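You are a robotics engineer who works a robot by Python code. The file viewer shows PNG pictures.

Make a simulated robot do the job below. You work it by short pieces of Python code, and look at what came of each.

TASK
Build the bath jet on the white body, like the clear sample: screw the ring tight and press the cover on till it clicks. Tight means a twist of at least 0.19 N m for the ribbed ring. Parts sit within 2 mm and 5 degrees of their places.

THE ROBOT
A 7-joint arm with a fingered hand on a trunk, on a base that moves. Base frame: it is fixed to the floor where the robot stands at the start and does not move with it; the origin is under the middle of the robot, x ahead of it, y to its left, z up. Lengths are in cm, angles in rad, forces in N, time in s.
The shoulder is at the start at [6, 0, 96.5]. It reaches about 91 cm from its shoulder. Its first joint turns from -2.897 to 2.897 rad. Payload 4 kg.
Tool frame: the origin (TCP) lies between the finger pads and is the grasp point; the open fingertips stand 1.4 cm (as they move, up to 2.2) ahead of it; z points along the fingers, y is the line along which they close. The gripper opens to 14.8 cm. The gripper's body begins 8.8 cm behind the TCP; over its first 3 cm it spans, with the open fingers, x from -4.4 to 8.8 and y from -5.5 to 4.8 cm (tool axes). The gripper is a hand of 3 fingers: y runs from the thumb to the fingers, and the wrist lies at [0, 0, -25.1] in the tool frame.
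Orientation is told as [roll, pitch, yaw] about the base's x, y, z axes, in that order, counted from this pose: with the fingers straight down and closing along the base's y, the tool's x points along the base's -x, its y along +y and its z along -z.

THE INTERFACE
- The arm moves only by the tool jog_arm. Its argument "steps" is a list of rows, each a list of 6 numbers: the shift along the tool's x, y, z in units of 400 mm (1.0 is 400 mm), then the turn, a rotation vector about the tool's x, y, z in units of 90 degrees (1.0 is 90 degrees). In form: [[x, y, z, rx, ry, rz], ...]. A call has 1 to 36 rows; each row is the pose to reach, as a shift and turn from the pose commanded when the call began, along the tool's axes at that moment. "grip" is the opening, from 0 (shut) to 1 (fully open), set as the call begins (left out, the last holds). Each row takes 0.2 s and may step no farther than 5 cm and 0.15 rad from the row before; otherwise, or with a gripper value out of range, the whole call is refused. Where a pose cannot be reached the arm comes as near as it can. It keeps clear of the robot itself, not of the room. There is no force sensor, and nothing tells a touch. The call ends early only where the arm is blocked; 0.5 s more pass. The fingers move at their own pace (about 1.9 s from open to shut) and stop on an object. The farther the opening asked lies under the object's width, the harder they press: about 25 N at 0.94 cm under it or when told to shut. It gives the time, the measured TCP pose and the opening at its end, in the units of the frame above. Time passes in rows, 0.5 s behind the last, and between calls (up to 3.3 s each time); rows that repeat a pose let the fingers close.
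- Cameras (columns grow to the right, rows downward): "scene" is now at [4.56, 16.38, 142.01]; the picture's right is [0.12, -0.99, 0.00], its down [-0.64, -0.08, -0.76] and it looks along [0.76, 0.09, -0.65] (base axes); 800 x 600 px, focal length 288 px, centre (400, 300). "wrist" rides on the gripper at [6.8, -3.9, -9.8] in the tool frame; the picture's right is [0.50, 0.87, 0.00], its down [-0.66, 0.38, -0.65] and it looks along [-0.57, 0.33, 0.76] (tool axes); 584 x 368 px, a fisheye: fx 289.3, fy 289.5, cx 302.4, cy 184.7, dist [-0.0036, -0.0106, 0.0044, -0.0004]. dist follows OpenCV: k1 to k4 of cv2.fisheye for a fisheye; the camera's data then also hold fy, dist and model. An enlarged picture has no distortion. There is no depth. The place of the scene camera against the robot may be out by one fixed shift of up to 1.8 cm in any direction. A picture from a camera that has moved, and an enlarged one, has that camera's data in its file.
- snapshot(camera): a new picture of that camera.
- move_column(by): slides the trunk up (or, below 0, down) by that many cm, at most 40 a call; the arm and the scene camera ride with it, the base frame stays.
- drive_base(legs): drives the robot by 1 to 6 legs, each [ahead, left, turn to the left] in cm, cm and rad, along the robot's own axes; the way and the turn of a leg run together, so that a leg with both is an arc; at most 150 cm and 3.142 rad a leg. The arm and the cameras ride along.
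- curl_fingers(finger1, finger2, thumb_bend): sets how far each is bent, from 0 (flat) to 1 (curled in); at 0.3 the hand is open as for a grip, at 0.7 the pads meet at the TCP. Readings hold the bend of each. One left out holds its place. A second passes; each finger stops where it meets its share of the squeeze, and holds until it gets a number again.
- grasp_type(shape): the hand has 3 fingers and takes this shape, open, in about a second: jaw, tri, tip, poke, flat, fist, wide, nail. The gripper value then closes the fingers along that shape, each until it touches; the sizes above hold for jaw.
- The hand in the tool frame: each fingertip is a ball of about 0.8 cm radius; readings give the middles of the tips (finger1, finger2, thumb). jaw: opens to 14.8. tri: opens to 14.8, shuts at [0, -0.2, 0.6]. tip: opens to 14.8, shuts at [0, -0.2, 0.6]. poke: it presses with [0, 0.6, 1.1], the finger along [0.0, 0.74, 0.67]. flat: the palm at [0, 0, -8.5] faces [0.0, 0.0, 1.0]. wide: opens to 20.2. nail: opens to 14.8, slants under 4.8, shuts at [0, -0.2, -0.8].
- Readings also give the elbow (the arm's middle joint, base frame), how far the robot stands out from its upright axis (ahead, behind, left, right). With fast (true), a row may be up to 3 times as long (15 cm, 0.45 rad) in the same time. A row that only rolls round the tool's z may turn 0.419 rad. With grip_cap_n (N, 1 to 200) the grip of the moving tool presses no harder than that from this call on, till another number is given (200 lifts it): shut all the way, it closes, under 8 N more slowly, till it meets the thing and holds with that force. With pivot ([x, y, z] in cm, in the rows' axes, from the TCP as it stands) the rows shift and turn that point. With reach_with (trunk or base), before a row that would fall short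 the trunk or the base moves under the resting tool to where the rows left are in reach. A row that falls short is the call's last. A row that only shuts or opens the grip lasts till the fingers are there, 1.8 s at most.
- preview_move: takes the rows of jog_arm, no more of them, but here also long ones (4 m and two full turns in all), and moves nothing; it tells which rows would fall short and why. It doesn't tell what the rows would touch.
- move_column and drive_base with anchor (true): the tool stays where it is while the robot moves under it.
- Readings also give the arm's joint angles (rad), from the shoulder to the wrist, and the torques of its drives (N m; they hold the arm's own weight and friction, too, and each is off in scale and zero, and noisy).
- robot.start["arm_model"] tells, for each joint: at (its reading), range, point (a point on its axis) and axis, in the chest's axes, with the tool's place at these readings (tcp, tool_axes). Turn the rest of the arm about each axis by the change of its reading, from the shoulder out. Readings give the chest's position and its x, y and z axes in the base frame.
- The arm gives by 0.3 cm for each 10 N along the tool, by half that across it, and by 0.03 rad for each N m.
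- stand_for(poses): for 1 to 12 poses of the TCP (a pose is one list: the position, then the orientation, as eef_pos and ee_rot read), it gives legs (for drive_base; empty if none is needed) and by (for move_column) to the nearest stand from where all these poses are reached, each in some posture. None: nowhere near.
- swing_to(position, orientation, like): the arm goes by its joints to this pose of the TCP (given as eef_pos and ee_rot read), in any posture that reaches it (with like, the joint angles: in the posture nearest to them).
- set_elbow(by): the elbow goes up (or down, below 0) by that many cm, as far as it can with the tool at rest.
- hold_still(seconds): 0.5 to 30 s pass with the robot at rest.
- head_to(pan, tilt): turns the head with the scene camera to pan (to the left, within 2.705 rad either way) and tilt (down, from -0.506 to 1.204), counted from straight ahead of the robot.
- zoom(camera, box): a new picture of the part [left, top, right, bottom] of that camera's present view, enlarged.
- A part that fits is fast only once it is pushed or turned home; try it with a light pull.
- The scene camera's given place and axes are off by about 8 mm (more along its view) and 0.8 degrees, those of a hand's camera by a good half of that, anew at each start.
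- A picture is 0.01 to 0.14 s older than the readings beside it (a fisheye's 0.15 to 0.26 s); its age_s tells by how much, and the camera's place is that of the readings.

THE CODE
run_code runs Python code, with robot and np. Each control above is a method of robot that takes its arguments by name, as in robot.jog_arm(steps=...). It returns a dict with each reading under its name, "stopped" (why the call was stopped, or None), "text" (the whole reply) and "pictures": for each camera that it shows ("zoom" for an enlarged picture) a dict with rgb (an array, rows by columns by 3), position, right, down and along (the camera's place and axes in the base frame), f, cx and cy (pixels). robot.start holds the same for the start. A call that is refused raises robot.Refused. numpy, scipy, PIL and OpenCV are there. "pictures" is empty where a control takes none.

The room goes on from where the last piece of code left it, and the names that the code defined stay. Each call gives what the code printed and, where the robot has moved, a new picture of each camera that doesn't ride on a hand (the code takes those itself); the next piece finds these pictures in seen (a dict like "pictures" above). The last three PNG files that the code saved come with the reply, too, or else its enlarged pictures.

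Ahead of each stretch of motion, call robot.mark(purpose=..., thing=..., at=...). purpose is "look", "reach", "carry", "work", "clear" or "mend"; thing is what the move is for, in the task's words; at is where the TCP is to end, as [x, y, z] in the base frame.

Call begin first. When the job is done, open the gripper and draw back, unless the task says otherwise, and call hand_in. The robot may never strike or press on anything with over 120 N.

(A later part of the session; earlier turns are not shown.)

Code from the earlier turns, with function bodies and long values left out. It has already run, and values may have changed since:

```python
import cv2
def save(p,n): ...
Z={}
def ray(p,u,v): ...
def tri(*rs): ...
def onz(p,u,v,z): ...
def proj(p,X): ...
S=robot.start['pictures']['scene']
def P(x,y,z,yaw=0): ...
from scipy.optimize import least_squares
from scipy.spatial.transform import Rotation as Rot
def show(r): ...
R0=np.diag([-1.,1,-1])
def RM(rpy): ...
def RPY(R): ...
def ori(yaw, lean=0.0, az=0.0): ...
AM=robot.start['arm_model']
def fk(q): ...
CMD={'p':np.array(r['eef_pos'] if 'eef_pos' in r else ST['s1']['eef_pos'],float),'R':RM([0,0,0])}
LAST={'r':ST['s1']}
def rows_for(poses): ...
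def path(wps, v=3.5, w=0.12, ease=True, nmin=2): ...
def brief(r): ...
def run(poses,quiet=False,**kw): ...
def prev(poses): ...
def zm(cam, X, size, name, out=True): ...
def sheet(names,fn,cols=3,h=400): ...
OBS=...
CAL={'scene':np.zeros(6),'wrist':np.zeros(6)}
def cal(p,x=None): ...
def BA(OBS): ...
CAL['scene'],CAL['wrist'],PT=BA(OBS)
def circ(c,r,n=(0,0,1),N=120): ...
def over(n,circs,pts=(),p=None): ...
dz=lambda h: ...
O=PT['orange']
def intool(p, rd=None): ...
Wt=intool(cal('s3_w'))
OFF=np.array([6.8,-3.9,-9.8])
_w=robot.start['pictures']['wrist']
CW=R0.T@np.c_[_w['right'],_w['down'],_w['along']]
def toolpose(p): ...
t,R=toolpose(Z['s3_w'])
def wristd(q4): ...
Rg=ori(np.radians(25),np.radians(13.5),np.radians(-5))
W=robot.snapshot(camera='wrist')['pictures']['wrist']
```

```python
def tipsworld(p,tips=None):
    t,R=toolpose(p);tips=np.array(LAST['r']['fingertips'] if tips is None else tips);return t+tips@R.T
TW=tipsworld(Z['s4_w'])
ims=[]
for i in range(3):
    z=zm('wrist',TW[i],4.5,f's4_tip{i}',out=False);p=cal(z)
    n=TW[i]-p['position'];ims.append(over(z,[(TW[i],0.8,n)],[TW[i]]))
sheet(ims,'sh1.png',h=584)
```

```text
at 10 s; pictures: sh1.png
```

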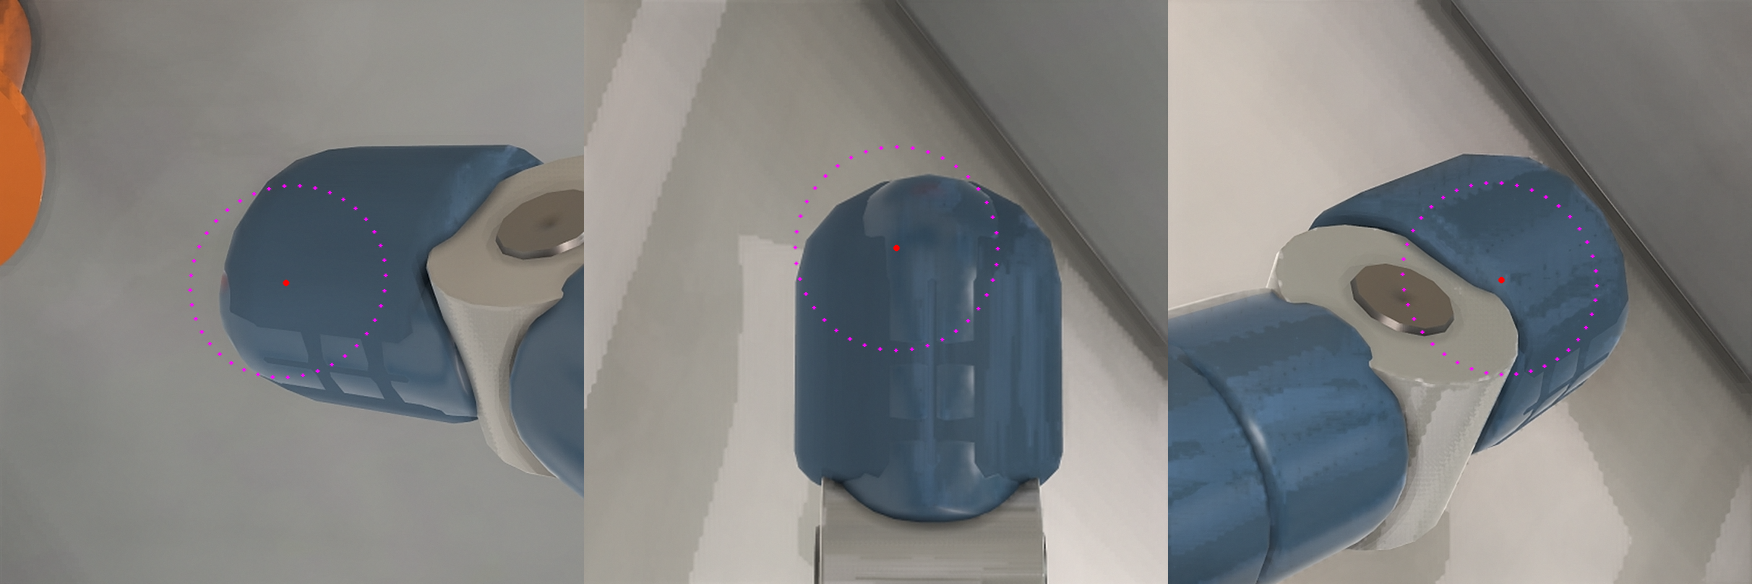

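```python
from scipy.ndimage import map_coordinates,gaussian_filter
def smooth(p,s=1.0):
    key='sm%g'%s
    if key not in p: p[key]=gaussian_filter(p['rgb'].astype(np.float32),(s,s,0))
    return p[key]
def edges(p,c,r,n=(0,0,1),win=8,arc=None,N=90,thr=2.0,s=1.0,pol=0,keep=None):
    # edge points near the projected circle; arc: ranges of picture angle (deg, 0=right, 90=down)
    P_=proj(p,circ(c,r,n,N));c2=proj(p,c)[0];T=np.roll(P_,-1,0)-np.roll(P_,1,0);Nn=np.c_[T[:,1],-T[:,0]];Nn/=np.linalg.norm(Nn,axis=1)[:,None]
    Nn*=np.sign(((P_-c2)*Nn).sum(1))[:,None];im=smooth(p,s);H,W=im.shape[:2];ts=np.arange(-win-1,win+1.01,0.25);out=[]
    for q,m in zip(P_,Nn):
        ang=np.degrees(np.arctan2(*(q-c2)[::-1]))%360
        if arc and not any((ang-a0)%360<=(a1-a0)%360 for a0,a1 in arc): continue
        xs=q[0]+ts*m[0]-.5;ys=q[1]+ts*m[1]-.5
        if xs.min()<1 or ys.min()<1 or xs.max()>W-2 or ys.max()>H-2: continue
        pr=np.stack([map_coordinates(im[...,k],[ys,xs],order=1) for k in range(3)],1)
        d=(pr[4:]-pr[:-4]);g=np.linalg.norm(d,axis=1)
        if pol: g=g*(pol*d.sum(1)>0)
        i=g.argmax()
        if g[i]<thr or i<2 or i>len(g)-3: continue
        lo,hi=max(0,i-4),min(len(g),i+5);w=np.clip(g[lo:hi]-0.7*g[i],0,None);t=(ts[2:-2][lo:hi]*w).sum()/w.sum()
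        out.append(q+t*m)
    return np.array(out).reshape(-1,2)
def dirs(p,pts):
    d=np.outer((pts[:,0]-p['cx'])/p['f'],p['right'])+np.outer((pts[:,1]-p['cy'])/p['f'],p['down'])+p['along'];return d
def cres(p,pts,c,r,n=(0,0,1)):
    n=np.array(n,float);n/=np.linalg.norm(n)
    def rad(pts):
        d=dirs(p,pts);X=p['position']+d*(((c-p['position'])@n)/(d@n))[:,None];return np.linalg.norm(X-c,axis=1)
    r0=rad(pts);g=np.hypot(rad(pts+[1,0])-r0,rad(pts+[0,1])-r0);return (r0-r)/g
def snap(p,c,r,n=(0,0,1),wins=(14,6,3),free_r=True,**kw):
    # slides the circle (at its depth) onto the edges; gives centre, radius, edge points
    c=np.array(c,float)
    for w in wins:
        pts=edges(p,c,r,n,win=w,**kw);v=c-p['position'];v/=np.linalg.norm(v);e1=np.cross(v,p['down']);e1/=np.linalg.norm(e1);e2=np.cross(v,e1)
        f=lambda x:cres(p,pts,c+x[0]*e1+x[1]*e2+(0 if free_r else x[2])*v,r+(x[2] if free_r else 0),n)
        s=least_squares(f,np.zeros(3),loss='cauchy',f_scale=max(0.6,w/6));x=s.x
        res=f(x);c=c+x[0]*e1+x[1]*e2+(0 if free_r else x[2])*v;r=r+(x[2] if free_r else 0)
    ok=np.abs(res)<1.5
    return c,r,pts[ok],float(np.sqrt(np.mean(res[ok]**2)))
def drawpts(im,pts,col=(255,0,255)):
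    for u,v in pts: cv2.circle(im,(int((u-.5)*16),int((v-.5)*16)),18,col,-1,cv2.LINE_AA,4)
    return im
ims=[];TIPOBS=[]
for i,(g,arc) in enumerate((((317,292),[(125,190)]),((344,276),[(245,295)]),((363,290),[(-10,55)]))):
    p=cal(f's4_tip{i}');o,d=ray(p,*g);c=o+d*np.linalg.norm(TW[i]-o)
    for w in (6,3):
        pts=edges(p,c,0.8,d,win=w,arc=arc,N=200)
        e1=np.cross(d,p['down']);e2=np.cross(d,e1)
        s=least_squares(lambda x:cres(p,pts,c+x[0]*e1+x[1]*e2,0.8,d),[0,0],loss='cauchy');c=c+s.x[0]*e1+s.x[1]*e2
    uv=proj(p,c)[0];print(uv,np.std(s.fun));TIPOBS.append((f's4_tip{i}',TW[i],uv));ims.append(drawpts(over(p,[(c,0.8,d)],[c],p=p),pts,(0,255,0)))
sheet(ims,'sh1.png',h=584)
```

```text
[316.69196592 293.86512106] 0.6845005132550704
[345.55688729 276.89522334] 0.7184338673834588
[365.37448375 293.18246331] 0.6694823810875467
at 10 s; pictures: sh1.png
```

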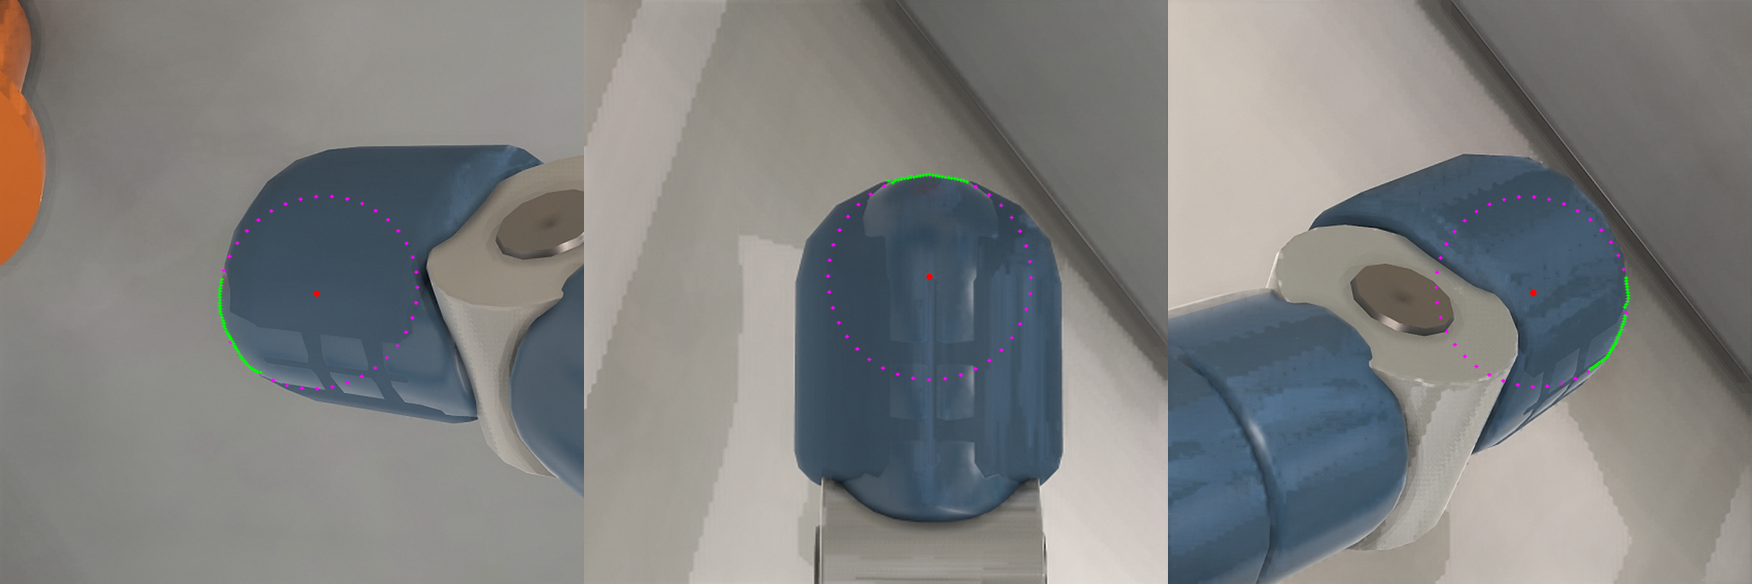

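```python
def symtips(w,z=0.6):
    r=w/2+0.8;return np.array([[r*np.cos(a),r*np.sin(a),z] for a in np.radians([30,150,-90])])
TS=tipsworld(Z['s4_w'],symtips(5.97));TIPOBS=[(n,TS[i],uv) for i,(n,_,uv) in enumerate(TIPOBS)]
OBS['orange']+=[('s4_w_orange',307,326)]
CIR={'orange':[1.68,['o','w1','s1_s_orange','s1_w_orange','s3_s_orange','s4_w_orange']],
 'body':[1.72,['w','w3','s1_s_body','s1_w_body','s3_s_body','s3_w_body']],
 'ring':[1.27,['g','w3','s1_s_ring','s1_w_ring','s3_s_ring']],
 'green':[0.72,['g','s1_s_green','s3_s_green']],
 'cover':[1.27,['c','s1_s_cover','s3_s_cover']]}
EDG={};ims=[]
for k,(r_,ns) in CIR.items():
    for n in ns:
        p=cal(n);u,v=[(u,v) for m,u,v in OBS[k] if m==n][0];o,d=ray(p,u,v);c=o+d*np.linalg.norm(PT[k]-o)
        c,rr,pts,e=snap(p,c,r_,wins=(4,3,2));EDG[k,n]=pts;print(k,n,round(rr,3),len(pts),round(e,2))
        im=drawpts(p['rgb'].copy(),pts);u,v=proj(p,c)[0].astype(int);h=int(1.5*r_*p['f']/((c-o)@p['along']))+5
        ims.append(cv2.resize(im[max(0,v-h):v+h,max(0,u-h):u+h],(260,260)))
sheet(ims,'sh1.png',cols=6,h=260)
```

```text
orange o 1.698 88 0.25
orange w1 1.703 66 0.22
orange s1_s_orange 1.699 88 0.3
orange s1_w_orange 1.699 86 0.21
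orange s3_s_orange 1.697 87 0.22
orange s4_w_orange 1.673 86 0.32
body w 1.742 90 0.25
body w3 1.717 90 0.41
body s1_s_body 1.745 90 0.29
body s1_w_body 1.728 90 0.33
body s3_s_body 1.744 90 0.35
body s3_w_body 1.729 90 0.29
ring g 1.292 90 0.18
ring w3 1.279 90 0.09
ring s1_s_ring 1.295 89 0.27
ring s1_w_ring 1.284 90 0.14
ring s3_s_ring 1.295 88 0.34
green g 0.792 86 0.18
green s1_s_green 0.79 87 0.29
green s3_s_green 0.793 86 0.27
cover c 1.295 90 0.11
cover s1_s_cover 1.297 90 0.17
cover s3_s_cover 1.296 90 0.13
at 10 s; pictures: sh1.png
```

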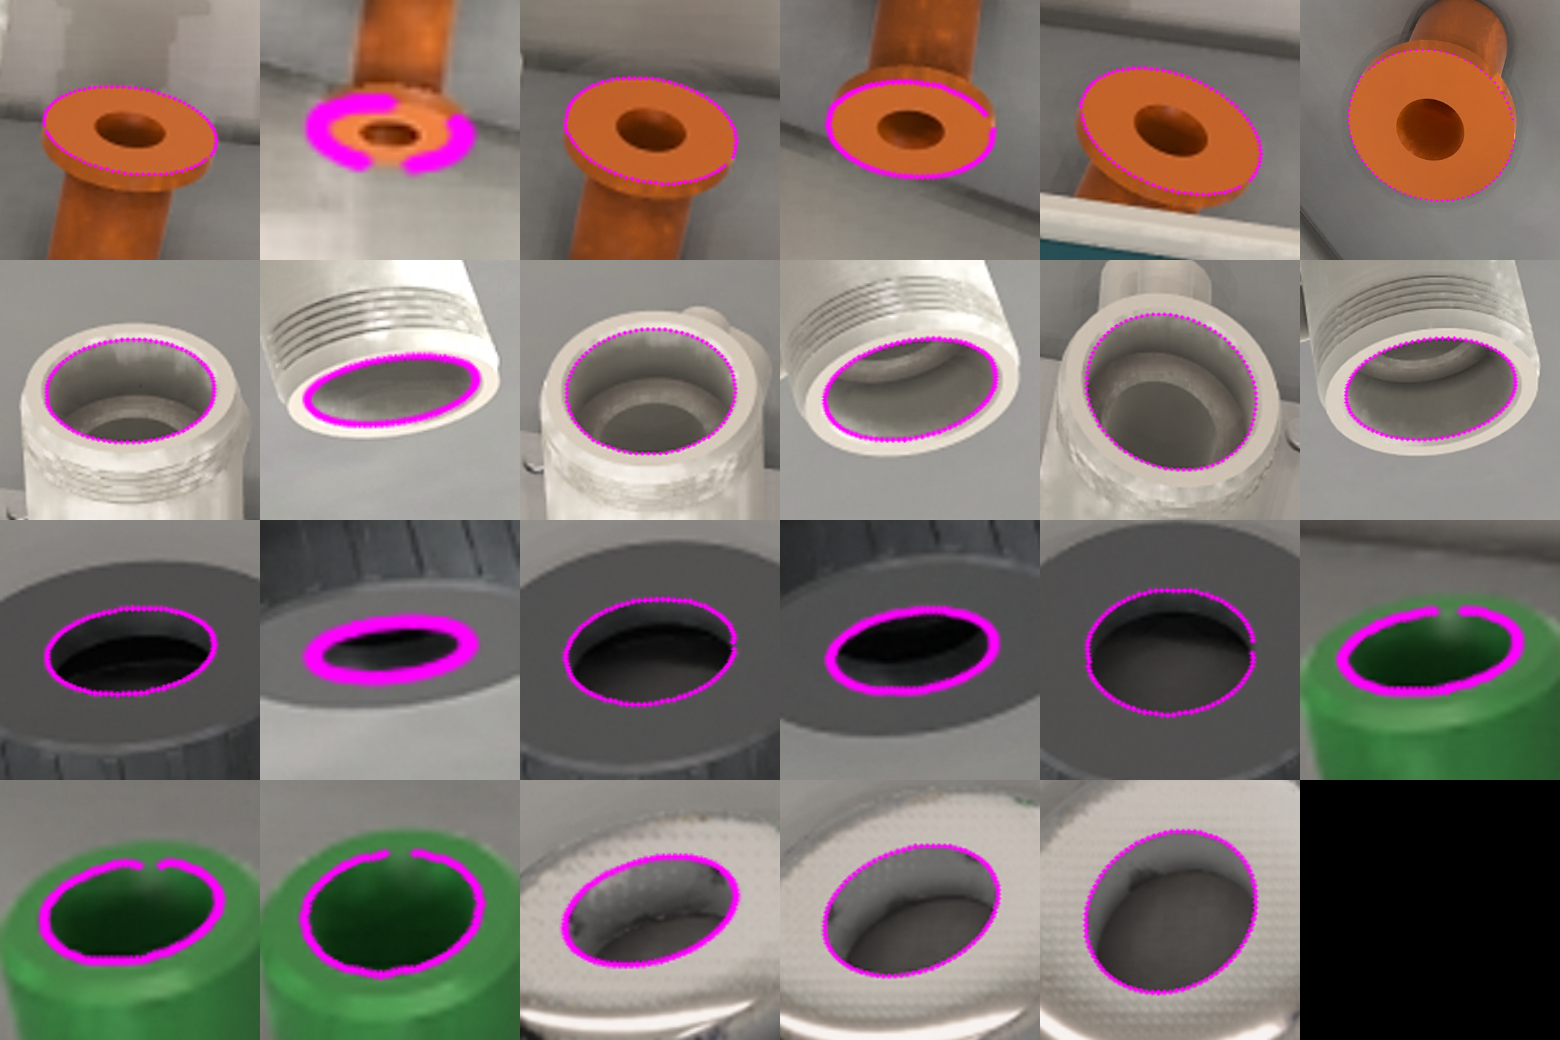

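```python
RAD=dict(orange=1.70,body=1.75,ring=1.30,green=0.80,cover=1.30)
def skey(p): return (p['cam'],)+tuple(np.round(p['position'],2))
EXTRA={}   # state key -> eef reading of the same state
for n in ('s3_w_body','s1_w_body','s4_w_orange'): EXTRA[skey(Z[n])]=np.array(Z[n]['read']['eef_pos'])
EXTRA[skey(Z['W0'])]=np.array(robot.start['eef_pos'])
def BA2(verbose=True):
    names=list(OBS);keys=sorted({skey(Z[n]) for k in OBS for n,_,_ in OBS[k]}|{skey(Z[n]) for k,n in EDG});nk=len(keys)
    rep={skey(Z[n]):Z[n] for k in OBS for n,_,_ in OBS[k]};rep.update({skey(Z[n]):Z[n] for k,n in EDG})
    ex={k:EXTRA[k]-toolpose(rep[k])[0] for k in keys if k in EXTRA}
    def cam(n,x):
        p=Z[n];q=cal({k:p[k] for k in ('position','right','down','along','f','cx','cy','cam')},x[:6] if p['cam']=='scene' else x[6:12]);i=keys.index(skey(p));e=x[12+6*i:18+6*i]
        q['position']=q['position']+e[:3];Q=Rot.from_rotvec(e[3:]).as_matrix()
        for k in ('right','down','along'): q[k]=Q@q[k]
        return q
    def f(x):
        X=dict(zip(names,x[12+6*nk:].reshape(-1,3)));res=[];cc={}
        def C(n):
            if n not in cc: cc[n]=cam(n,x)
            return cc[n]
        for k in names:
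            for n,u,v in OBS[k]:
                if (k,n) in EDG or (k in RAD): continue
                res.append((proj(C(n),X[k])[0]-[u,v])/(2.0 if k[0] in 'bs' and k!='signTR' else 5))
        for (k,n),pts in EDG.items():
            res.append(cres(C(n),pts[::3],X[k],RAD[k])/(0.35*np.sqrt(len(pts[::3])/2)))
        for n,T,uv in TIPOBS:
            res.append((proj(cal({k:Z[n][k] for k in ('position','right','down','along','f','cx','cy','cam')},x[6:12]),T)[0]-uv)/4.)
        for i,k in enumerate(keys):
            e=x[12+6*i:18+6*i];res+=[e[:3]/0.09,e[3:]/0.0012]
            if k in ex: res.append((e[:3]-ex[k])/0.09)
        res.append(np.diff([X[k][2] for k in ('bFL','bFR','bBR','sFR','sFL')])/0.03)
        return np.concatenate(res+[x[:3]/1.0,x[3:6]/0.01,x[6:9]/0.35,x[9:12]/0.006])
    s=least_squares(f,np.r_[CAL['scene'],CAL['wrist'],np.zeros(6*nk),np.array([PT[k] for k in names]).ravel()],x_scale='jac',loss='soft_l1')
    C=np.sqrt(np.diag(np.linalg.inv(s.jac.T@s.jac)));CAL['scene'],CAL['wrist']=s.x[:6],s.x[6:12]
    print('cost',round(s.cost,1),'scene',s.x[:6].round(4),'wrist',s.x[6:12].round(4),C[6:12].round(4))
    PT.update(zip(names,s.x[12+6*nk:].reshape(-1,3)))
    for k,e in zip(names,C[12+6*nk:].reshape(-1,3)): print(k,PT[k].round(2),e.round(2))
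    if verbose:
        for i,k in enumerate(keys): print(k[0],[float(v) for v in k[1:]],s.x[12+6*i:18+6*i].round(3))
np.set_printoptions(suppress=True)
BA2()
for n,T,uv in TIPOBS: print((proj(cal(n),T)[0]-uv).round(1))
```

```text
cost 34.8 scene [-0.2959  0.3194  0.3417  0.0019 -0.0051 -0.0104] wrist [-0.4237  0.0831  0.2269 -0.0025  0.0017 -0.0014] [0.0321 0.0322 0.0731 0.0016 0.0017 0.0019]
body [65.45 29.15 92.84] [0.08 0.08 0.1 ]
bFL [62.1  33.   85.99] [0.09 0.09 0.11]
bFR [61.66 25.79 86.  ] [0.09 0.08 0.11]
bBR [68.85 25.33 86.  ] [0.09 0.08 0.11]
ring [91.17 51.25 86.83] [0.11 0.1  0.14]
green [97.01 65.4  89.04] [0.14 0.12 0.16]
orange [95.04  0.04 88.94] [0.08 0.08 0.11]
sample [73.43 11.6  95.66] [0.09 0.07 0.11]
sFR [69.63  8.23 86.  ] [0.09 0.07 0.11]
sFL [70.07 15.43 86.01] [0.08 0.08 0.11]
cover [61.17 57.67 86.39] [0.12 0.1  0.14]
tBR [101.47  -6.05  84.97] [0.33 0.14 0.27]
signTR [ 79.94   5.22 102.17] [0.28 0.14 0.26]
scene [4.56, 16.38, 142.01] [-0.024  0.003 -0.063 -0.    -0.     0.   ]
scene [4.56, 16.39, 160.42] [-0.009 -0.029 -0.003 -0.    -0.     0.   ]
scene [25.33, 37.28, 160.41] [ 0.035  0.028  0.062  0.     0.    -0.   ]
wrist [27.99, -22.68, 117.83] [ 0.062  0.018 -0.031 -0.001  0.001  0.001]
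wrist [28.08, -22.43, 136.08] [ 0.016 -0.175  0.101  0.    -0.    -0.   ]
wrist [55.82, -4.68, 117.71] [-0.055 -0.036  0.154  0.001  0.     0.   ]
wrist [86.76, -5.96, 104.0] [ 0.014 -0.023  0.093  0.    -0.    -0.   ]
[ 1.3 -2.1]
[-2.8 -0.5]
[1.1 4. ]
at 10 s; pictures: none, as the robot has not moved
```

```python
CMD['p']=np.array([93.46,0.25,95.50])
O=PT['orange'].copy()
Rg=ori(np.radians(25),np.radians(12.5),np.radians(-5))
Cg=O+dz(-0.2+0.12)+np.array([-0.03,0,0]);Tg=Cg-0.6*Rg[:,2]
r=run(path([(Tg,Rg)],v=1.8),grip=0.31)
def wcam(name=None):
    W=robot.snapshot(camera='wrist')['pictures']['wrist'];W['cam']='wrist'
    if name: Z[name]=W
    return W
def locate(name,guess,rad,n=(0,0,1),size=7,wins=(25,10,4,2.5),arc=None,pic=None,**kw):
    z=pic if pic is not None else zm('wrist',guess,size,name,out=False);p=cal(z)
    c,_,pts,e=snap(p,guess,rad,n,wins=wins,free_r=False,arc=arc,**kw)
    t,R=toolpose(z);im=drawpts(z['rgb'].copy(),pts);Z[name+'_im']=dict(rgb=im);z['pts']=pts
    print(name,'world',c.round(3),'tool',(R.T@(c-t)).round(3),'n',len(pts),'rms',round(e,2),'toolpos',t.round(2))
    return c,R.T@(c-t)
c,ct=locate('s5_o',O,1.70,size=9)
print('wanted tool',(Rg.T@(O-Tg)).round(3))
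save(Z['s5_o_im'],'a.png');save(wcam(),'wr.png')
```

```text
t 11.8 stop None pos [94.89, -0.01, 89.45] rot [-0.111, -0.193, 0.445] w 4.67 
 q [0.248, 1.379, -0.319, 0.443, 0.394, 1.131, -2.417] tau [0.03, -22.83, -0.16, -6.13, 0.15, -0.24, -0.07] 
 tips [[2.68, 1.61, 0.62], [-2.72, 1.53, 0.64], [-0.01, -3.03, 0.62]] chest [20.74, 20.82, 114.93]
 cmd [94.88  0.05 89.45] [-0.11  -0.189  0.447] err [ 0.01 -0.06  0.  ]
s5_o world [94.955 -0.039 88.73 ] tool [0.093 0.067 0.73 ] n 88 rms 0.23 toolpos [94.91 -0.05 89.47]
wanted tool [-0.042 -0.021  0.528]
at 12 s; pictures: scene, a.png, wr.png
```

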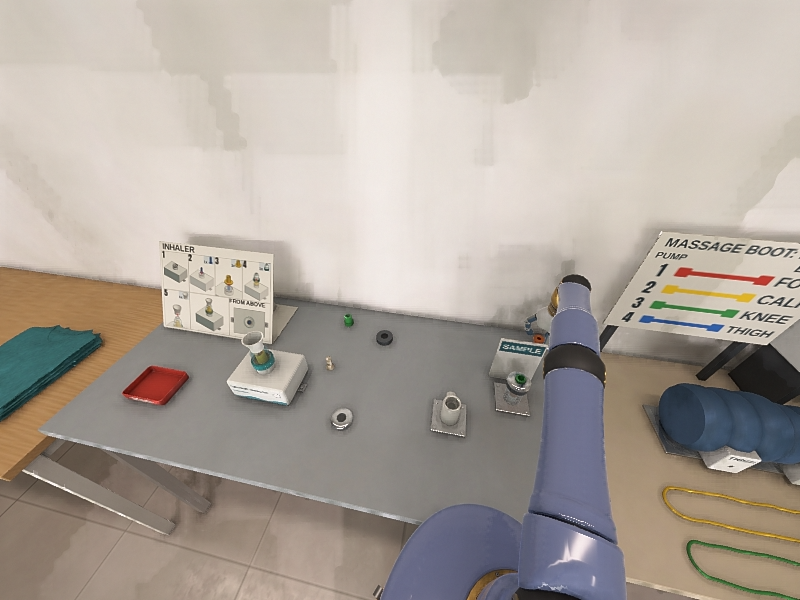

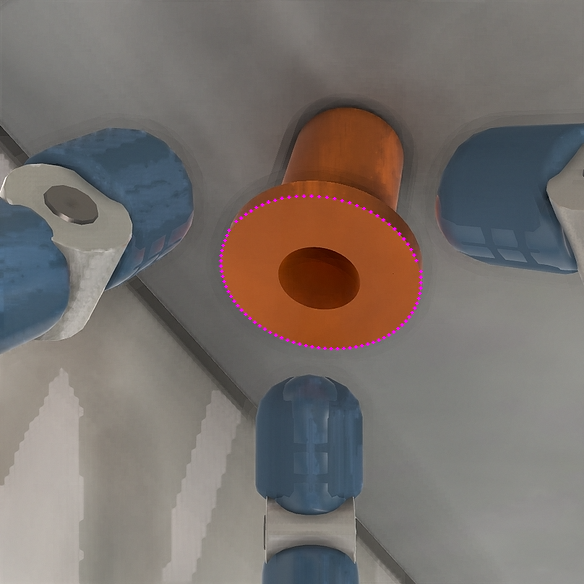

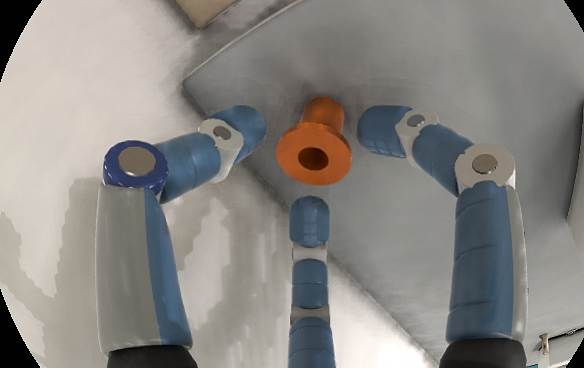

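```python
d=Rg@(ct-Rg.T@(O-Tg));print(d)
r=run([(CMD['p']+d,Rg)])
c,ct=locate('s6_o',c,1.70,size=9)
```

```text
[-0.11220033  0.01874051 -0.23187039]
t 12.3 stop None pos [94.84, -0.25, 89.37] rot [-0.111, -0.193, 0.445] w 4.67 
 q [0.248, 1.377, -0.318, 0.454, 0.396, 1.124, -2.423] tau [0.24, -22.63, -0.56, -6.25, 0.08, -0.16, 0.0] 
 tips [[2.68, 1.61, 0.62], [-2.72, 1.53, 0.64], [-0.01, -3.03, 0.62]] chest [20.75, 20.81, 114.93]
 cmd [94.77  0.07 89.22] [-0.11  -0.189  0.447] err [ 0.07 -0.32  0.15]
s6_o world [94.917 -0.021 88.617] tool [0.06  0.063 0.588] n 89 rms 0.2 toolpos [94.87 -0.04 89.21]
at 12 s; pictures: scene, 148_zoom.png
```

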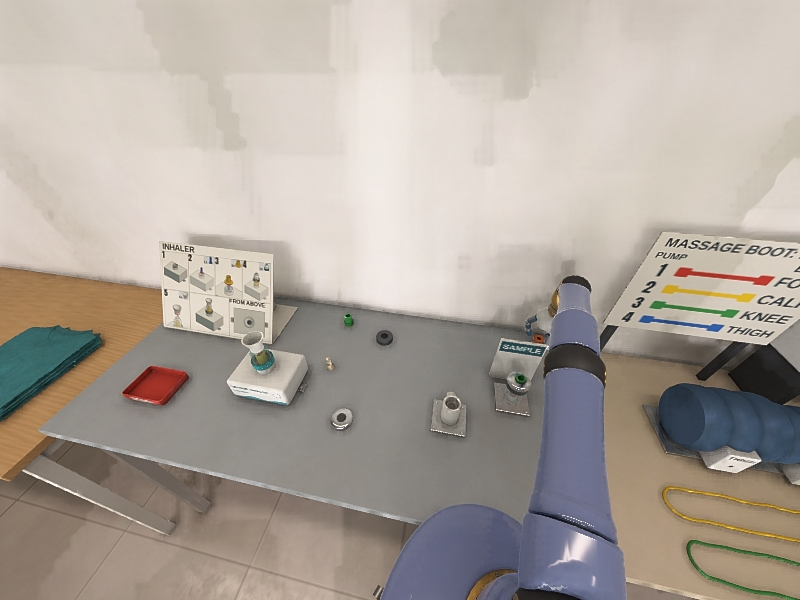

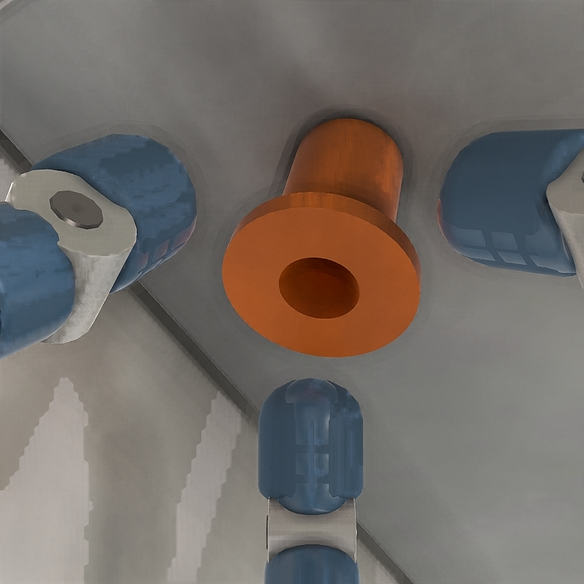

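```python
q=(CMD['p']+np.array([-0.07,0,-0.05]),Rg)
r=run([q]*5,grip=0.0,grip_cap_n=6)
c,ct=locate('s7_o',c,1.70,size=9);save(Z['s7_o_im'],'a.png')
```

```text
t 14.3 stop None pos [94.64, -0.25, 89.24] rot [-0.111, -0.194, 0.445] w 3.19 
 q [0.246, 1.367, -0.316, 0.475, 0.396, 1.112, -2.428] tau [0.25, -22.16, -0.51, -5.81, 0.0, -0.06, -0.02] 
 tips [[1.88, 1.14, 0.46], [-2.05, 1.18, 0.56], [0.02, -2.25, 0.5]] chest [20.75, 20.82, 114.93]
 cmd [94.7   0.07 89.17] [-0.11  -0.189  0.447] err [-0.06 -0.32  0.07]
s7_o world [95.069 -0.043 88.519] tool [-0.163  0.087  0.623] n 47 rms 0.79 toolpos [94.82 -0.18 89.11]
at 14 s; pictures: scene, a.png
```

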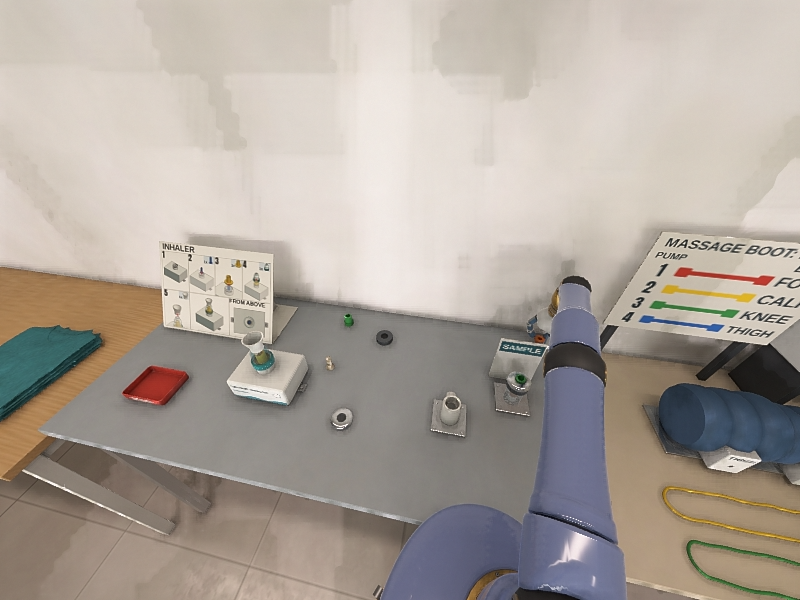

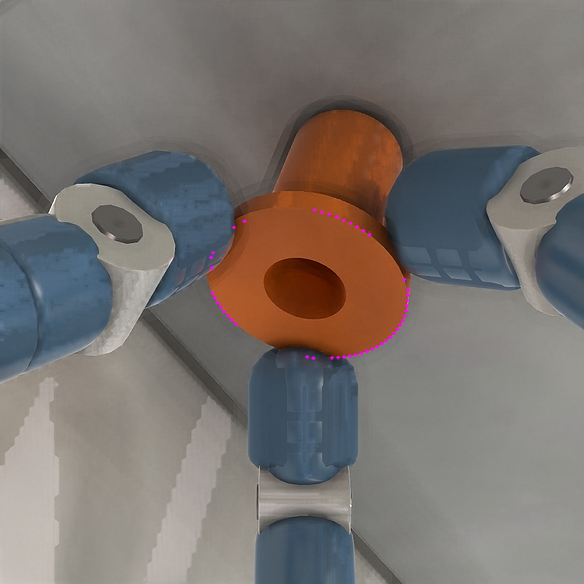

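```python
p=cal('s6_o');c6,_,_,_=snap(p,[94.917,-0.021,88.617],1.70,wins=(4,2.5),free_r=False)
print('hole',snap(p,c6,0.65,wins=(6,3))[:2],c6)
def fit_rh(p,c,r,h,arc,n=(0,0,1),wins=(10,4,2.5),fix_r=False,**kw):
    n=np.array(n,float)
    for w in wins:
        pts=edges(p,c+h*n,r,n,win=w,arc=arc,N=160,**kw)
        s=least_squares(lambda x:np.r_[cres(p,pts,c+x[1]*n,x[0],n),(x[0]-r)*(1e4 if fix_r else 0)],[r,h],loss='cauchy');r,h=s.x
    print('r',round(r,3),'h',round(h,3),'rms',np.median(np.abs(s.fun)).round(2),len(pts));return r,h,pts
fit_rh(p,c6,1.70,-0.4,[(205,250),(305,345)],fix_r=True)
fit_rh(p,c6,1.15,-3.8,[(215,340)])
p4=cal('s4_w_orange');c4,_,_,_=snap(p4,PT['orange'],1.70,wins=(6,2.5),free_r=False);print(c4)
fit_rh(p4,c4,1.15,-3.8,[(215,360)])
ps_=cal('s1_s_orange');c1,_,_,_=snap(ps_,PT['orange'],1.70,wins=(6,2.5),free_r=False)
fit_rh(ps_,c1,1.15,-3.8,[(20,180)]);fit_rh(ps_,c1,1.7,-.4,[(10,50),(140,170)],fix_r=True)
```

```text
hole (array([94.91817216, -0.02120508, 88.61785365]), np.float64(0.6972144231610122)) [94.91689491 -0.02107293 88.61710234]
r 1.7 h -0.398 rms 0.13 38
r 1.071 h -3.729 rms 0.11 52
[95.02129535  0.06492742 88.84691473]
r 1.087 h -3.681 rms 0.18 64
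r 1.093 h -3.687 rms 0.12 57
r 1.7 h -0.394 rms 0.16 39
at 14 s; pictures: none, as the robot has not moved
```

```python
def posefit(pics,c,n,model,wins=(14,7,3,2),fixn=False,name=None):
    # pics: list of calibrated pictures; model: per picture list of (r,h,arc[,pol])
    c=np.array(c,float);n=np.array(n,float);n/=np.linalg.norm(n)
    for w in wins:
        E=[(p,r,h,edges(p,c+h*n,r,n,win=w,arc=arc,N=140,pol=(x[0] if x else 0))) for p,m in zip(pics,model) for r,h,arc,*x in m]
        e1=np.cross([0,1,0],n);e1/=np.linalg.norm(e1);e2=np.cross(n,e1)
        def un(x):
            m=n+(0 if fixn else 1)*(x[3]*e1+x[4]*e2);return c+x[:3],m/np.linalg.norm(m)
        def f(x):
            cc,m=un(x);return np.concatenate([cres(p,pts,cc+h*m,r,m) for p,r,h,pts in E if len(pts)]+[x[3:]*1e-2])
        s=least_squares(f,np.zeros(5),loss='cauchy',f_scale=max(.5,w/6));c,n=un(s.x)
    if name:
        im=pics[0]['rgb'].copy()
        for p,r,h,pts in E:
            if p is pics[0]: drawpts(im,proj(p,circ(c+h*n,r,n,50)),(0,255,255));drawpts(im,pts)
        Z[name]=dict(rgb=im)
    print('fit',c.round(3),'axis',n.round(4),'tilt deg',np.degrees(np.arccos(n[2])).round(2),'med',np.median(np.abs(s.fun)).round(2))
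    return c,n
def inhand(z,c,n):
    t,R=toolpose(z);a,b=R.T@(c-t),R.T@n;print('in tool',a.round(3),b.round(4));return a,b
MO=[(1.70,0,[(5,70),(115,180),(240,310)]),(0.70,0,None),(1.085,-3.7,[(225,335)])]
c,n=posefit([cal('s7_o')],c,(0.06,0,1),[MO],name='v');HO=inhand(Z['s7_o'],c,n);save(Z['v'],'a.png')
t,R=toolpose(Z['s7_o'])
for T in symtips(3.19,0.5)@R.T+t: print('ball h',((T-c)@n).round(2),'r',np.linalg.norm(np.cross(T-c,n)).round(2))
```

```text
fit [94.924 -0.264 88.766] axis [ 0.0611 -0.0048  0.9981] tilt deg 3.51 med 0.07
in tool [ 0.012 -0.08   0.355] [-0.242  -0.1395 -0.9602]
ball h -0.82 r 2.29
ball h 0.19 r 2.44
ball h 0.19 r 2.31
at 14 s; pictures: a.png
```

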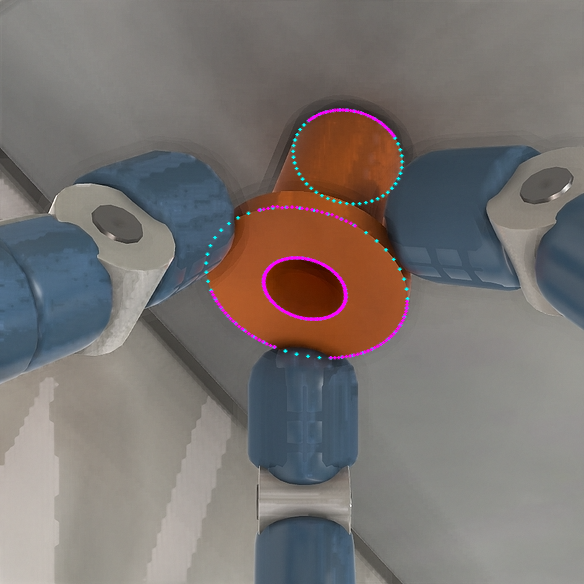

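```python
robot.mark(purpose='carry',thing='orange nozzle',at=[65.3,29.15,94.5])
r=run(path([(CMD['p']+np.array([-0.3,0,0.8]),Rg)],v=0.4,ease=False))
def held(name,H,model,size=9,wins=(14,7,3,2),ctr=-1.0):
    t,R=toolpose(wcam());c=t+R@H[0];n=R@H[1]
    z=zm('wrist',c+ctr*n,size,name,out=False);c,n=posefit([cal(z)],c,n,[model],name='v',wins=wins);return inhand(z,c,n)
HO=held('s8_o',HO,MO);save(Z['v'],'a.png')
```

```text
t 15.5 stop None pos [94.44, -0.19, 90.14] rot [-0.111, -0.194, 0.445] w 2.8 
 q [0.237, 1.321, -0.314, 0.545, 0.394, 1.093, -2.442] tau [0.3, -22.04, -0.78, -6.15, -0.01, -0.12, 0.01] 
 tips [[1.59, 0.81, 0.34], [-1.56, 0.73, 0.41], [-0.02, -1.79, 0.48]] chest [20.75, 20.82, 114.93]
 cmd [94.4   0.07 89.97] [-0.11  -0.189  0.447] err [ 0.04 -0.26  0.17]
fit [94.407 -0.527 90.205] axis [ 0.1826 -0.0885  0.9792] tilt deg 11.71 med 0.67
in tool [ 0.137 -0.391  0.059] [-0.3106 -0.2612 -0.9139]
at 15 s; pictures: scene, a.png
```

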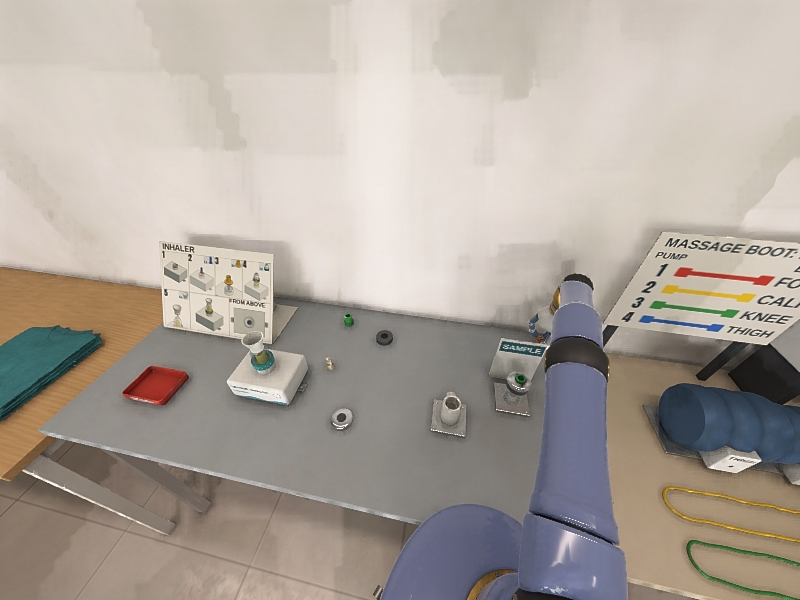

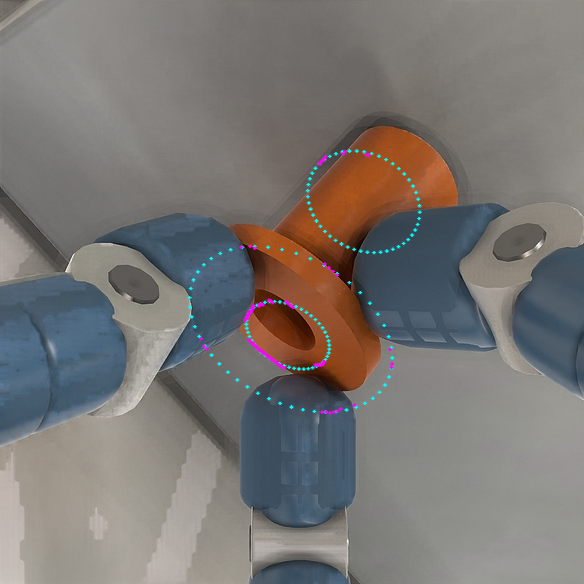

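```python
p=cal('s8_o')
man={(0.7,0):[(252,292),(270,290),(295,303),(312,325),(313,343),(295,349),(270,338),(253,320)],
(1.7,0):[(255,252),(285,258),(320,280),(350,312),(365,345),(366,375),(350,390),(330,387)],
(1.7,-0.4):[(240,224),(265,228),(300,246),(335,275)],
(1.085,-3.7):[(375,128),(400,127),(430,141),(450,165),(458,190)]}
def manfit(p,man,c,n):
    def f(x):
        m=np.r_[x[3:],1.];m/=np.linalg.norm(m);return np.concatenate([cres(p,np.array(v,float),x[:3]+h*m,r,m) for (r,h),v in man.items()])
    s=least_squares(f,np.r_[c,n[0]/n[2],n[1]/n[2]]);m=np.r_[s.x[3:],1.];print(np.std(s.fun));return s.x[:3],m/np.linalg.norm(m)
c,n=manfit(p,man,np.array([94.4,-.3,89.8]),np.array([.55,0,.83]))
MO2=[(1.70,0,[(0,60),(250,360)]),(0.70,0,[(235,150)]),(1.085,-3.7,[(255,20)]),(1.7,-0.4,[(235,320)])]
c,n=posefit([p],c,n,[MO2],name='v',wins=(5,3,2));HO=inhand(Z['s8_o'],c,n);save(Z['v'],'a.png')
t,R=toolpose(Z['s8_o'])
for T in np.array(LAST['r']['fingertips'])@R.T+t: print('ball h',((T-c)@n).round(2),'r',np.linalg.norm(np.cross(T-c,n)).round(2))
print(LAST['r']['text'])
zm('scene',c,16,'s8_s')
```

```text
3.1776986590348257
fit [94.746 -0.435 89.562] axis [ 0.512  -0.0558  0.8571] tilt deg 31.0 med 0.08
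in tool [-0.079 -0.378  0.758] [-0.5925 -0.3546 -0.7233]
ball h -1.11 r 1.77
ball h 0.74 r 1.73
ball h 0.67 r 1.28
time: 15.5
eef_pos: [94.44, -0.19, 90.14]
ee_rot: [-0.111, -0.194, 0.445]
gripper_width: 2.8
shape: jaw
bend: [0.66, 0.65, 0.63]
fingertips: [[1.59, 0.81, 0.34], [-1.56, 0.73, 0.41], [-0.02, -1.79, 0.48]]
joint angles: [0.237, 1.321, -0.314, 0.545, 0.394, 1.093, -2.442]
joint torques: [0.3, -22.04, -0.78, -6.15, -0.01, -0.12, 0.01]
elbow: [58.97, 11.75, 120.02]
joints allow a turn about the tool's z of: [5.585, -0.524]
trunk travel left (down, up): [-58.4, 0.6]
robot x, y, heading: [20.68, 20.97, -0.002]
stands out: [77.3, 29.1, 33.5, 30.0]
chest position: [20.75, 20.82, 114.93]
chest axes: [[1.0, 0.0, -0.0002], [0.0, 1.0, 0.0], [0.0002, 0.0, 1.0]]
head pan, tilt: [0.12, 0.707]
at 15 s; pictures: a.png, s8_s.png
```

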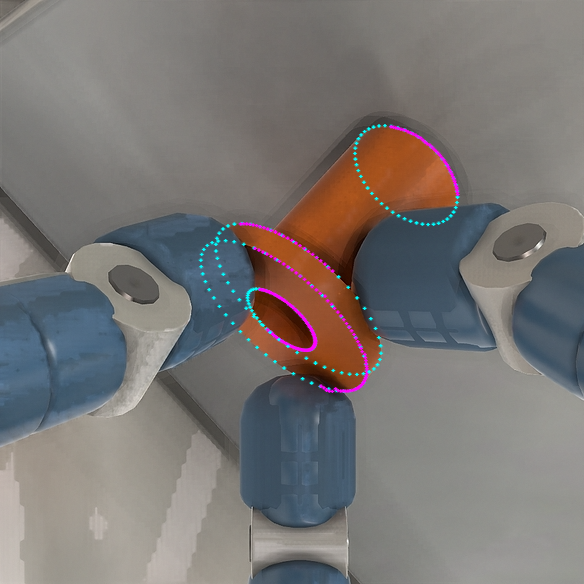

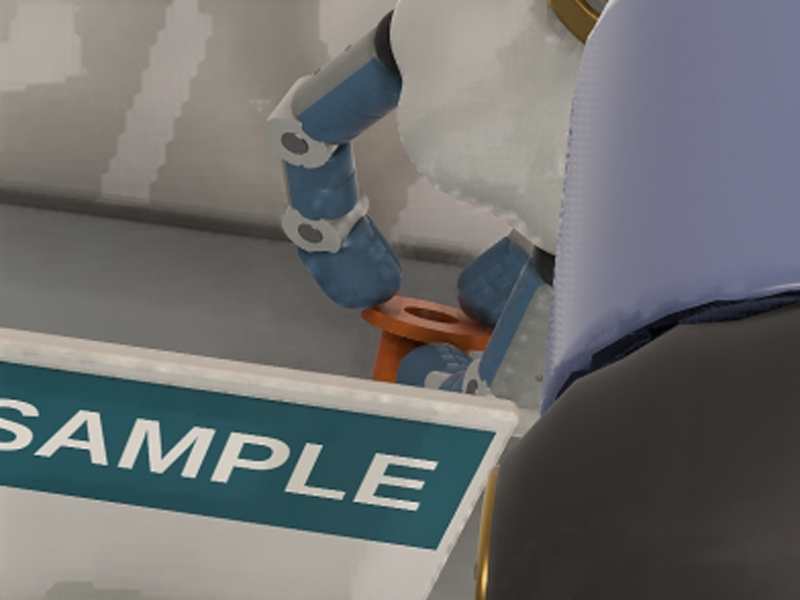

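```python
HO1=held('s9_o',HO,MO2,wins=(7,3,2))
r=robot.hold_still(seconds=0.5);LAST['r']=r;brief(r)
HO2=held('s10_o',HO1,MO2,wins=(7,3,2));save(Z['v'],'a.png')
```

```text
fit [94.745 -0.436 89.564] axis [ 0.5121 -0.0559  0.8571] tilt deg 31.01 med 0.08
in tool [-0.079 -0.379  0.756] [-0.5925 -0.3548 -0.7232]
t 16.0 stop None pos [94.43, -0.21, 90.13] rot [-0.111, -0.193, 0.445] w 2.8 
 q [0.239, 1.321, -0.314, 0.545, 0.394, 1.093, -2.442] tau [0.14, -22.4, -0.72, -6.13, 0.09, -0.18, -0.03] 
 tips [[1.59, 0.81, 0.34], [-1.56, 0.73, 0.41], [-0.02, -1.79, 0.48]] chest [20.75, 20.82, 114.93]
fit [94.736 -0.449 89.548] axis [ 0.5231 -0.0582  0.8503] tilt deg 31.76 med 0.08
in tool [-0.08  -0.382  0.76 ] [-0.5997 -0.3604 -0.7145]
at 16 s; pictures: scene, a.png
```

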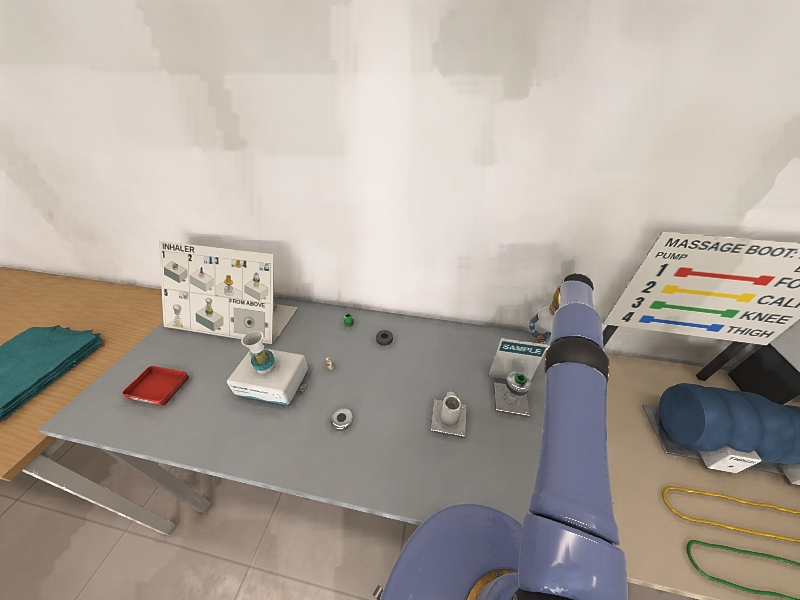

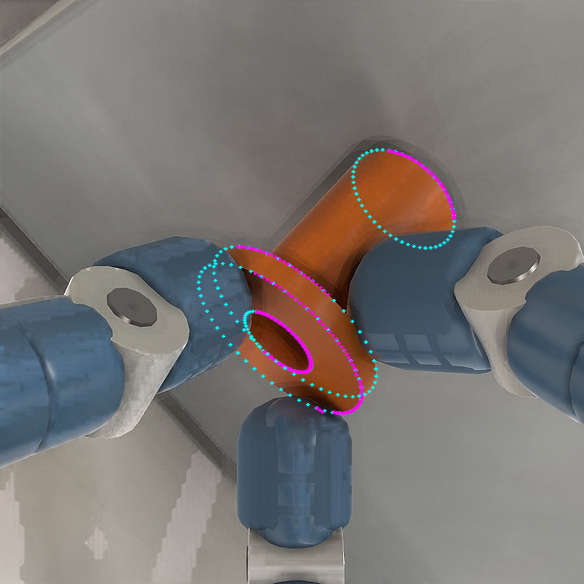

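```python
def handspheres(w):
    rho=w/2+.8;S_=[]
    for a_ in np.radians([30,150,-90]):
        e=np.array([np.cos(a_),np.sin(a_),0])
        for r_,z_,R_ in ((rho,.5,1.0),(rho+1.6,-1.6,1.2),(5.7+.12*rho,-4.5,1.3),(5,-7.5,1.2)): S_.append((e*r_+dz(z_),R_))
    S_+=[(dz(-12.5),5.5),(dz(-18),4.5),(dz(-25),5.5),(np.array([7.3,-4.2,-11]),2.8),(np.array([6,-3.5,-15]),3)]
    return S_
ZT=85.05
def boxd(X,lo,hi): return np.linalg.norm(np.maximum(0,np.maximum(np.array(lo)-X,X-np.array(hi))))
OBST=dict(sign=([79.5,5,85],[82,17.3,102.4]),sample=([70.4,8.6,85],[78.5,14.6,95.8]),body=([63.1,26.8,85],[70.3,31.5,92.9]),table=([40,-5,0],[102,140,ZT]),wall=([101.3,-50,0],[120,20,200]),
 cover=([58,54.6,85],[64.2,60.7,86.5]),ring=([88.3,48.4,85],[94,54.1,87]),beige=([77,65,85],[81,69,90]),inh=([63,73,85],[78,92,104]))
def clear(poses,w,extra=()):
    o={}
    for p_,R in poses:
        for c_,r_ in handspheres(w)+list(extra):
            X=p_+R@c_
            for k,(lo,hi) in OBST.items(): o[k]=min(o.get(k,99),boxd(X,lo,hi)-r_)
    return {k:round(float(v),1) for k,v in o.items()}
def simq(poses,q=None,chest=None):
    q=np.array(LAST['r']['joint angles'] if q is None else q,float);ch=np.array(LAST['r']['chest position'] if chest is None else chest);out=[]
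    for p_,R in poses:
        for it in range(12):
            a_,A=fk(q);e=np.r_[(p_-ch-a_)/30,Rot.from_matrix(R@A.T).as_rotvec()]
            if np.abs(e).max()<1e-4: break
            J=np.zeros((6,7))
            for i in range(7):
                dq=q.copy();dq[i]+=1e-4;b_,Bm=fk(dq);J[:,i]=np.r_[(b_-a_)/30,Rot.from_matrix(Bm@A.T).as_rotvec()]/1e-4
            q=q+np.clip(J.T@np.linalg.solve(J@J.T+1e-4*np.eye(6),e),-.2,.2)
        out.append(q.copy())
    return np.array(out)
def orid(beta,lean): return ori(np.radians(beta+30),np.radians(lean),np.radians(beta))
ex=[(HO2[0]-3*HO2[1],1.3)]
for beta,X in ((-5,[84,42,93.5]),(-25,[84,36,93.5]),(-30,[86,30,93.5]),(10,[84,42,93.5])):
    ps=path([([91.5,0,99],orid(-5,15)),([89,7,107],orid(-5,23)),([87,22,106],orid((beta-5)/2,35)),(X,orid(beta,46))],v=4.3,w=.13)
    print(beta,len(ps),clear(ps[2:]+[(np.array(X)-dz(4.3),orid(beta,48))],2,ex));print(simq(ps)[::3].round(2));prev(ps+[(np.array(X)-dz(4.3),orid(beta,48))])
```

```text
-5 16 {'sign': 3.1, 'sample': 10.3, 'body': 1.9, 'table': -0.5, 'wall': 6.2, 'cover': 13.8, 'ring': 5.4, 'beige': 17.1, 'inh': 23.9}
[[ 0.22  1.26 -0.31  0.64  0.39  1.07 -2.46]
 [ 0.17  0.89 -0.32  1.05  0.39  0.97 -2.53]
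 [-0.07  0.57 -0.34  1.53  0.38  0.62 -2.44]
 [-0.45  0.49 -0.45  1.81  0.32  0.27 -2.17]
 [-0.85  0.66 -0.62  1.9   0.37  0.01 -1.91]
 [-1.04  0.89 -0.68  1.85  0.51 -0.09 -1.79]]
every row is in reach
fingertips at the last pose, as now bent (base frame): [[83.1, 41.9, 87.9], [85.1, 43.3, 90.0], [84.8, 40.3, 89.9]]
-25 15 {'sign': 3.1, 'sample': 10.3, 'body': -0.1, 'table': -0.5, 'wall': 6.1, 'cover': 16.1, 'ring': 9.6, 'beige': 20.7, 'inh': 23.7}
[[ 0.22  1.26 -0.31  0.64  0.39  1.07 -2.46]
 [ 0.17  0.89 -0.32  1.05  0.39  0.97 -2.53]
 [-0.09  0.58 -0.36  1.52  0.37  0.63 -2.39]
 [-0.66  0.57 -0.66  1.77  0.23  0.32 -1.83]
 [-1.09  0.89 -0.91  1.83  0.32  0.17 -1.41]]
every row is in reach
fingertips at the last pose, as now bent (base frame): [[83.2, 36.2, 87.9], [85.5, 36.9, 90.0], [84.2, 34.2, 89.9]]
-30 14 {'sign': 3.1, 'sample': 10.3, 'body': -0.2, 'table': -0.5, 'wall': 6.1, 'cover': 19.9, 'ring': 13.9, 'beige': 25.6, 'inh': 28.3}
[[ 0.22  1.26 -0.31  0.64  0.39  1.07 -2.46]
 [ 0.17  0.89 -0.32  1.05  0.39  0.97 -2.53]
 [-0.1   0.58 -0.37  1.52  0.36  0.63 -2.38]
 [-0.69  0.59 -0.71  1.76  0.22  0.34 -1.76]
 [-1.03  1.   -0.92  1.79  0.34  0.16 -1.34]]
every row is in reach
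fingertips at the last pose, as now bent (base frame): [[85.2, 30.3, 87.9], [87.6, 30.8, 90.0], [86.0, 28.1, 89.9]]
10 16 {'sign': 3.1, 'sample': 10.3, 'body': 1.6, 'table': -0.5, 'wall': 6.2, 'cover': 15.4, 'ring': 5.4, 'beige': 17.4, 'inh': 25.2}
[[ 0.22  1.26 -0.31  0.64  0.39  1.07 -2.46]
 [ 0.17  0.89 -0.32  1.05  0.39  0.96 -2.53]
 [-0.05  0.57 -0.32  1.53  0.39  0.62 -2.48]
 [-0.25  0.46 -0.24  1.81  0.42  0.26 -2.46]
 [-0.4   0.55 -0.14  1.94  0.47 -0.1  -2.41]
 [-0.48  0.72 -0.06  1.93  0.5  -0.33 -2.36]]
every row is in reach
fingertips at the last pose, as now bent (base frame): [[83.2, 41.7, 87.9], [84.7, 43.6, 90.0], [85.2, 40.6, 89.9]]
at 16 s; pictures: scene
```

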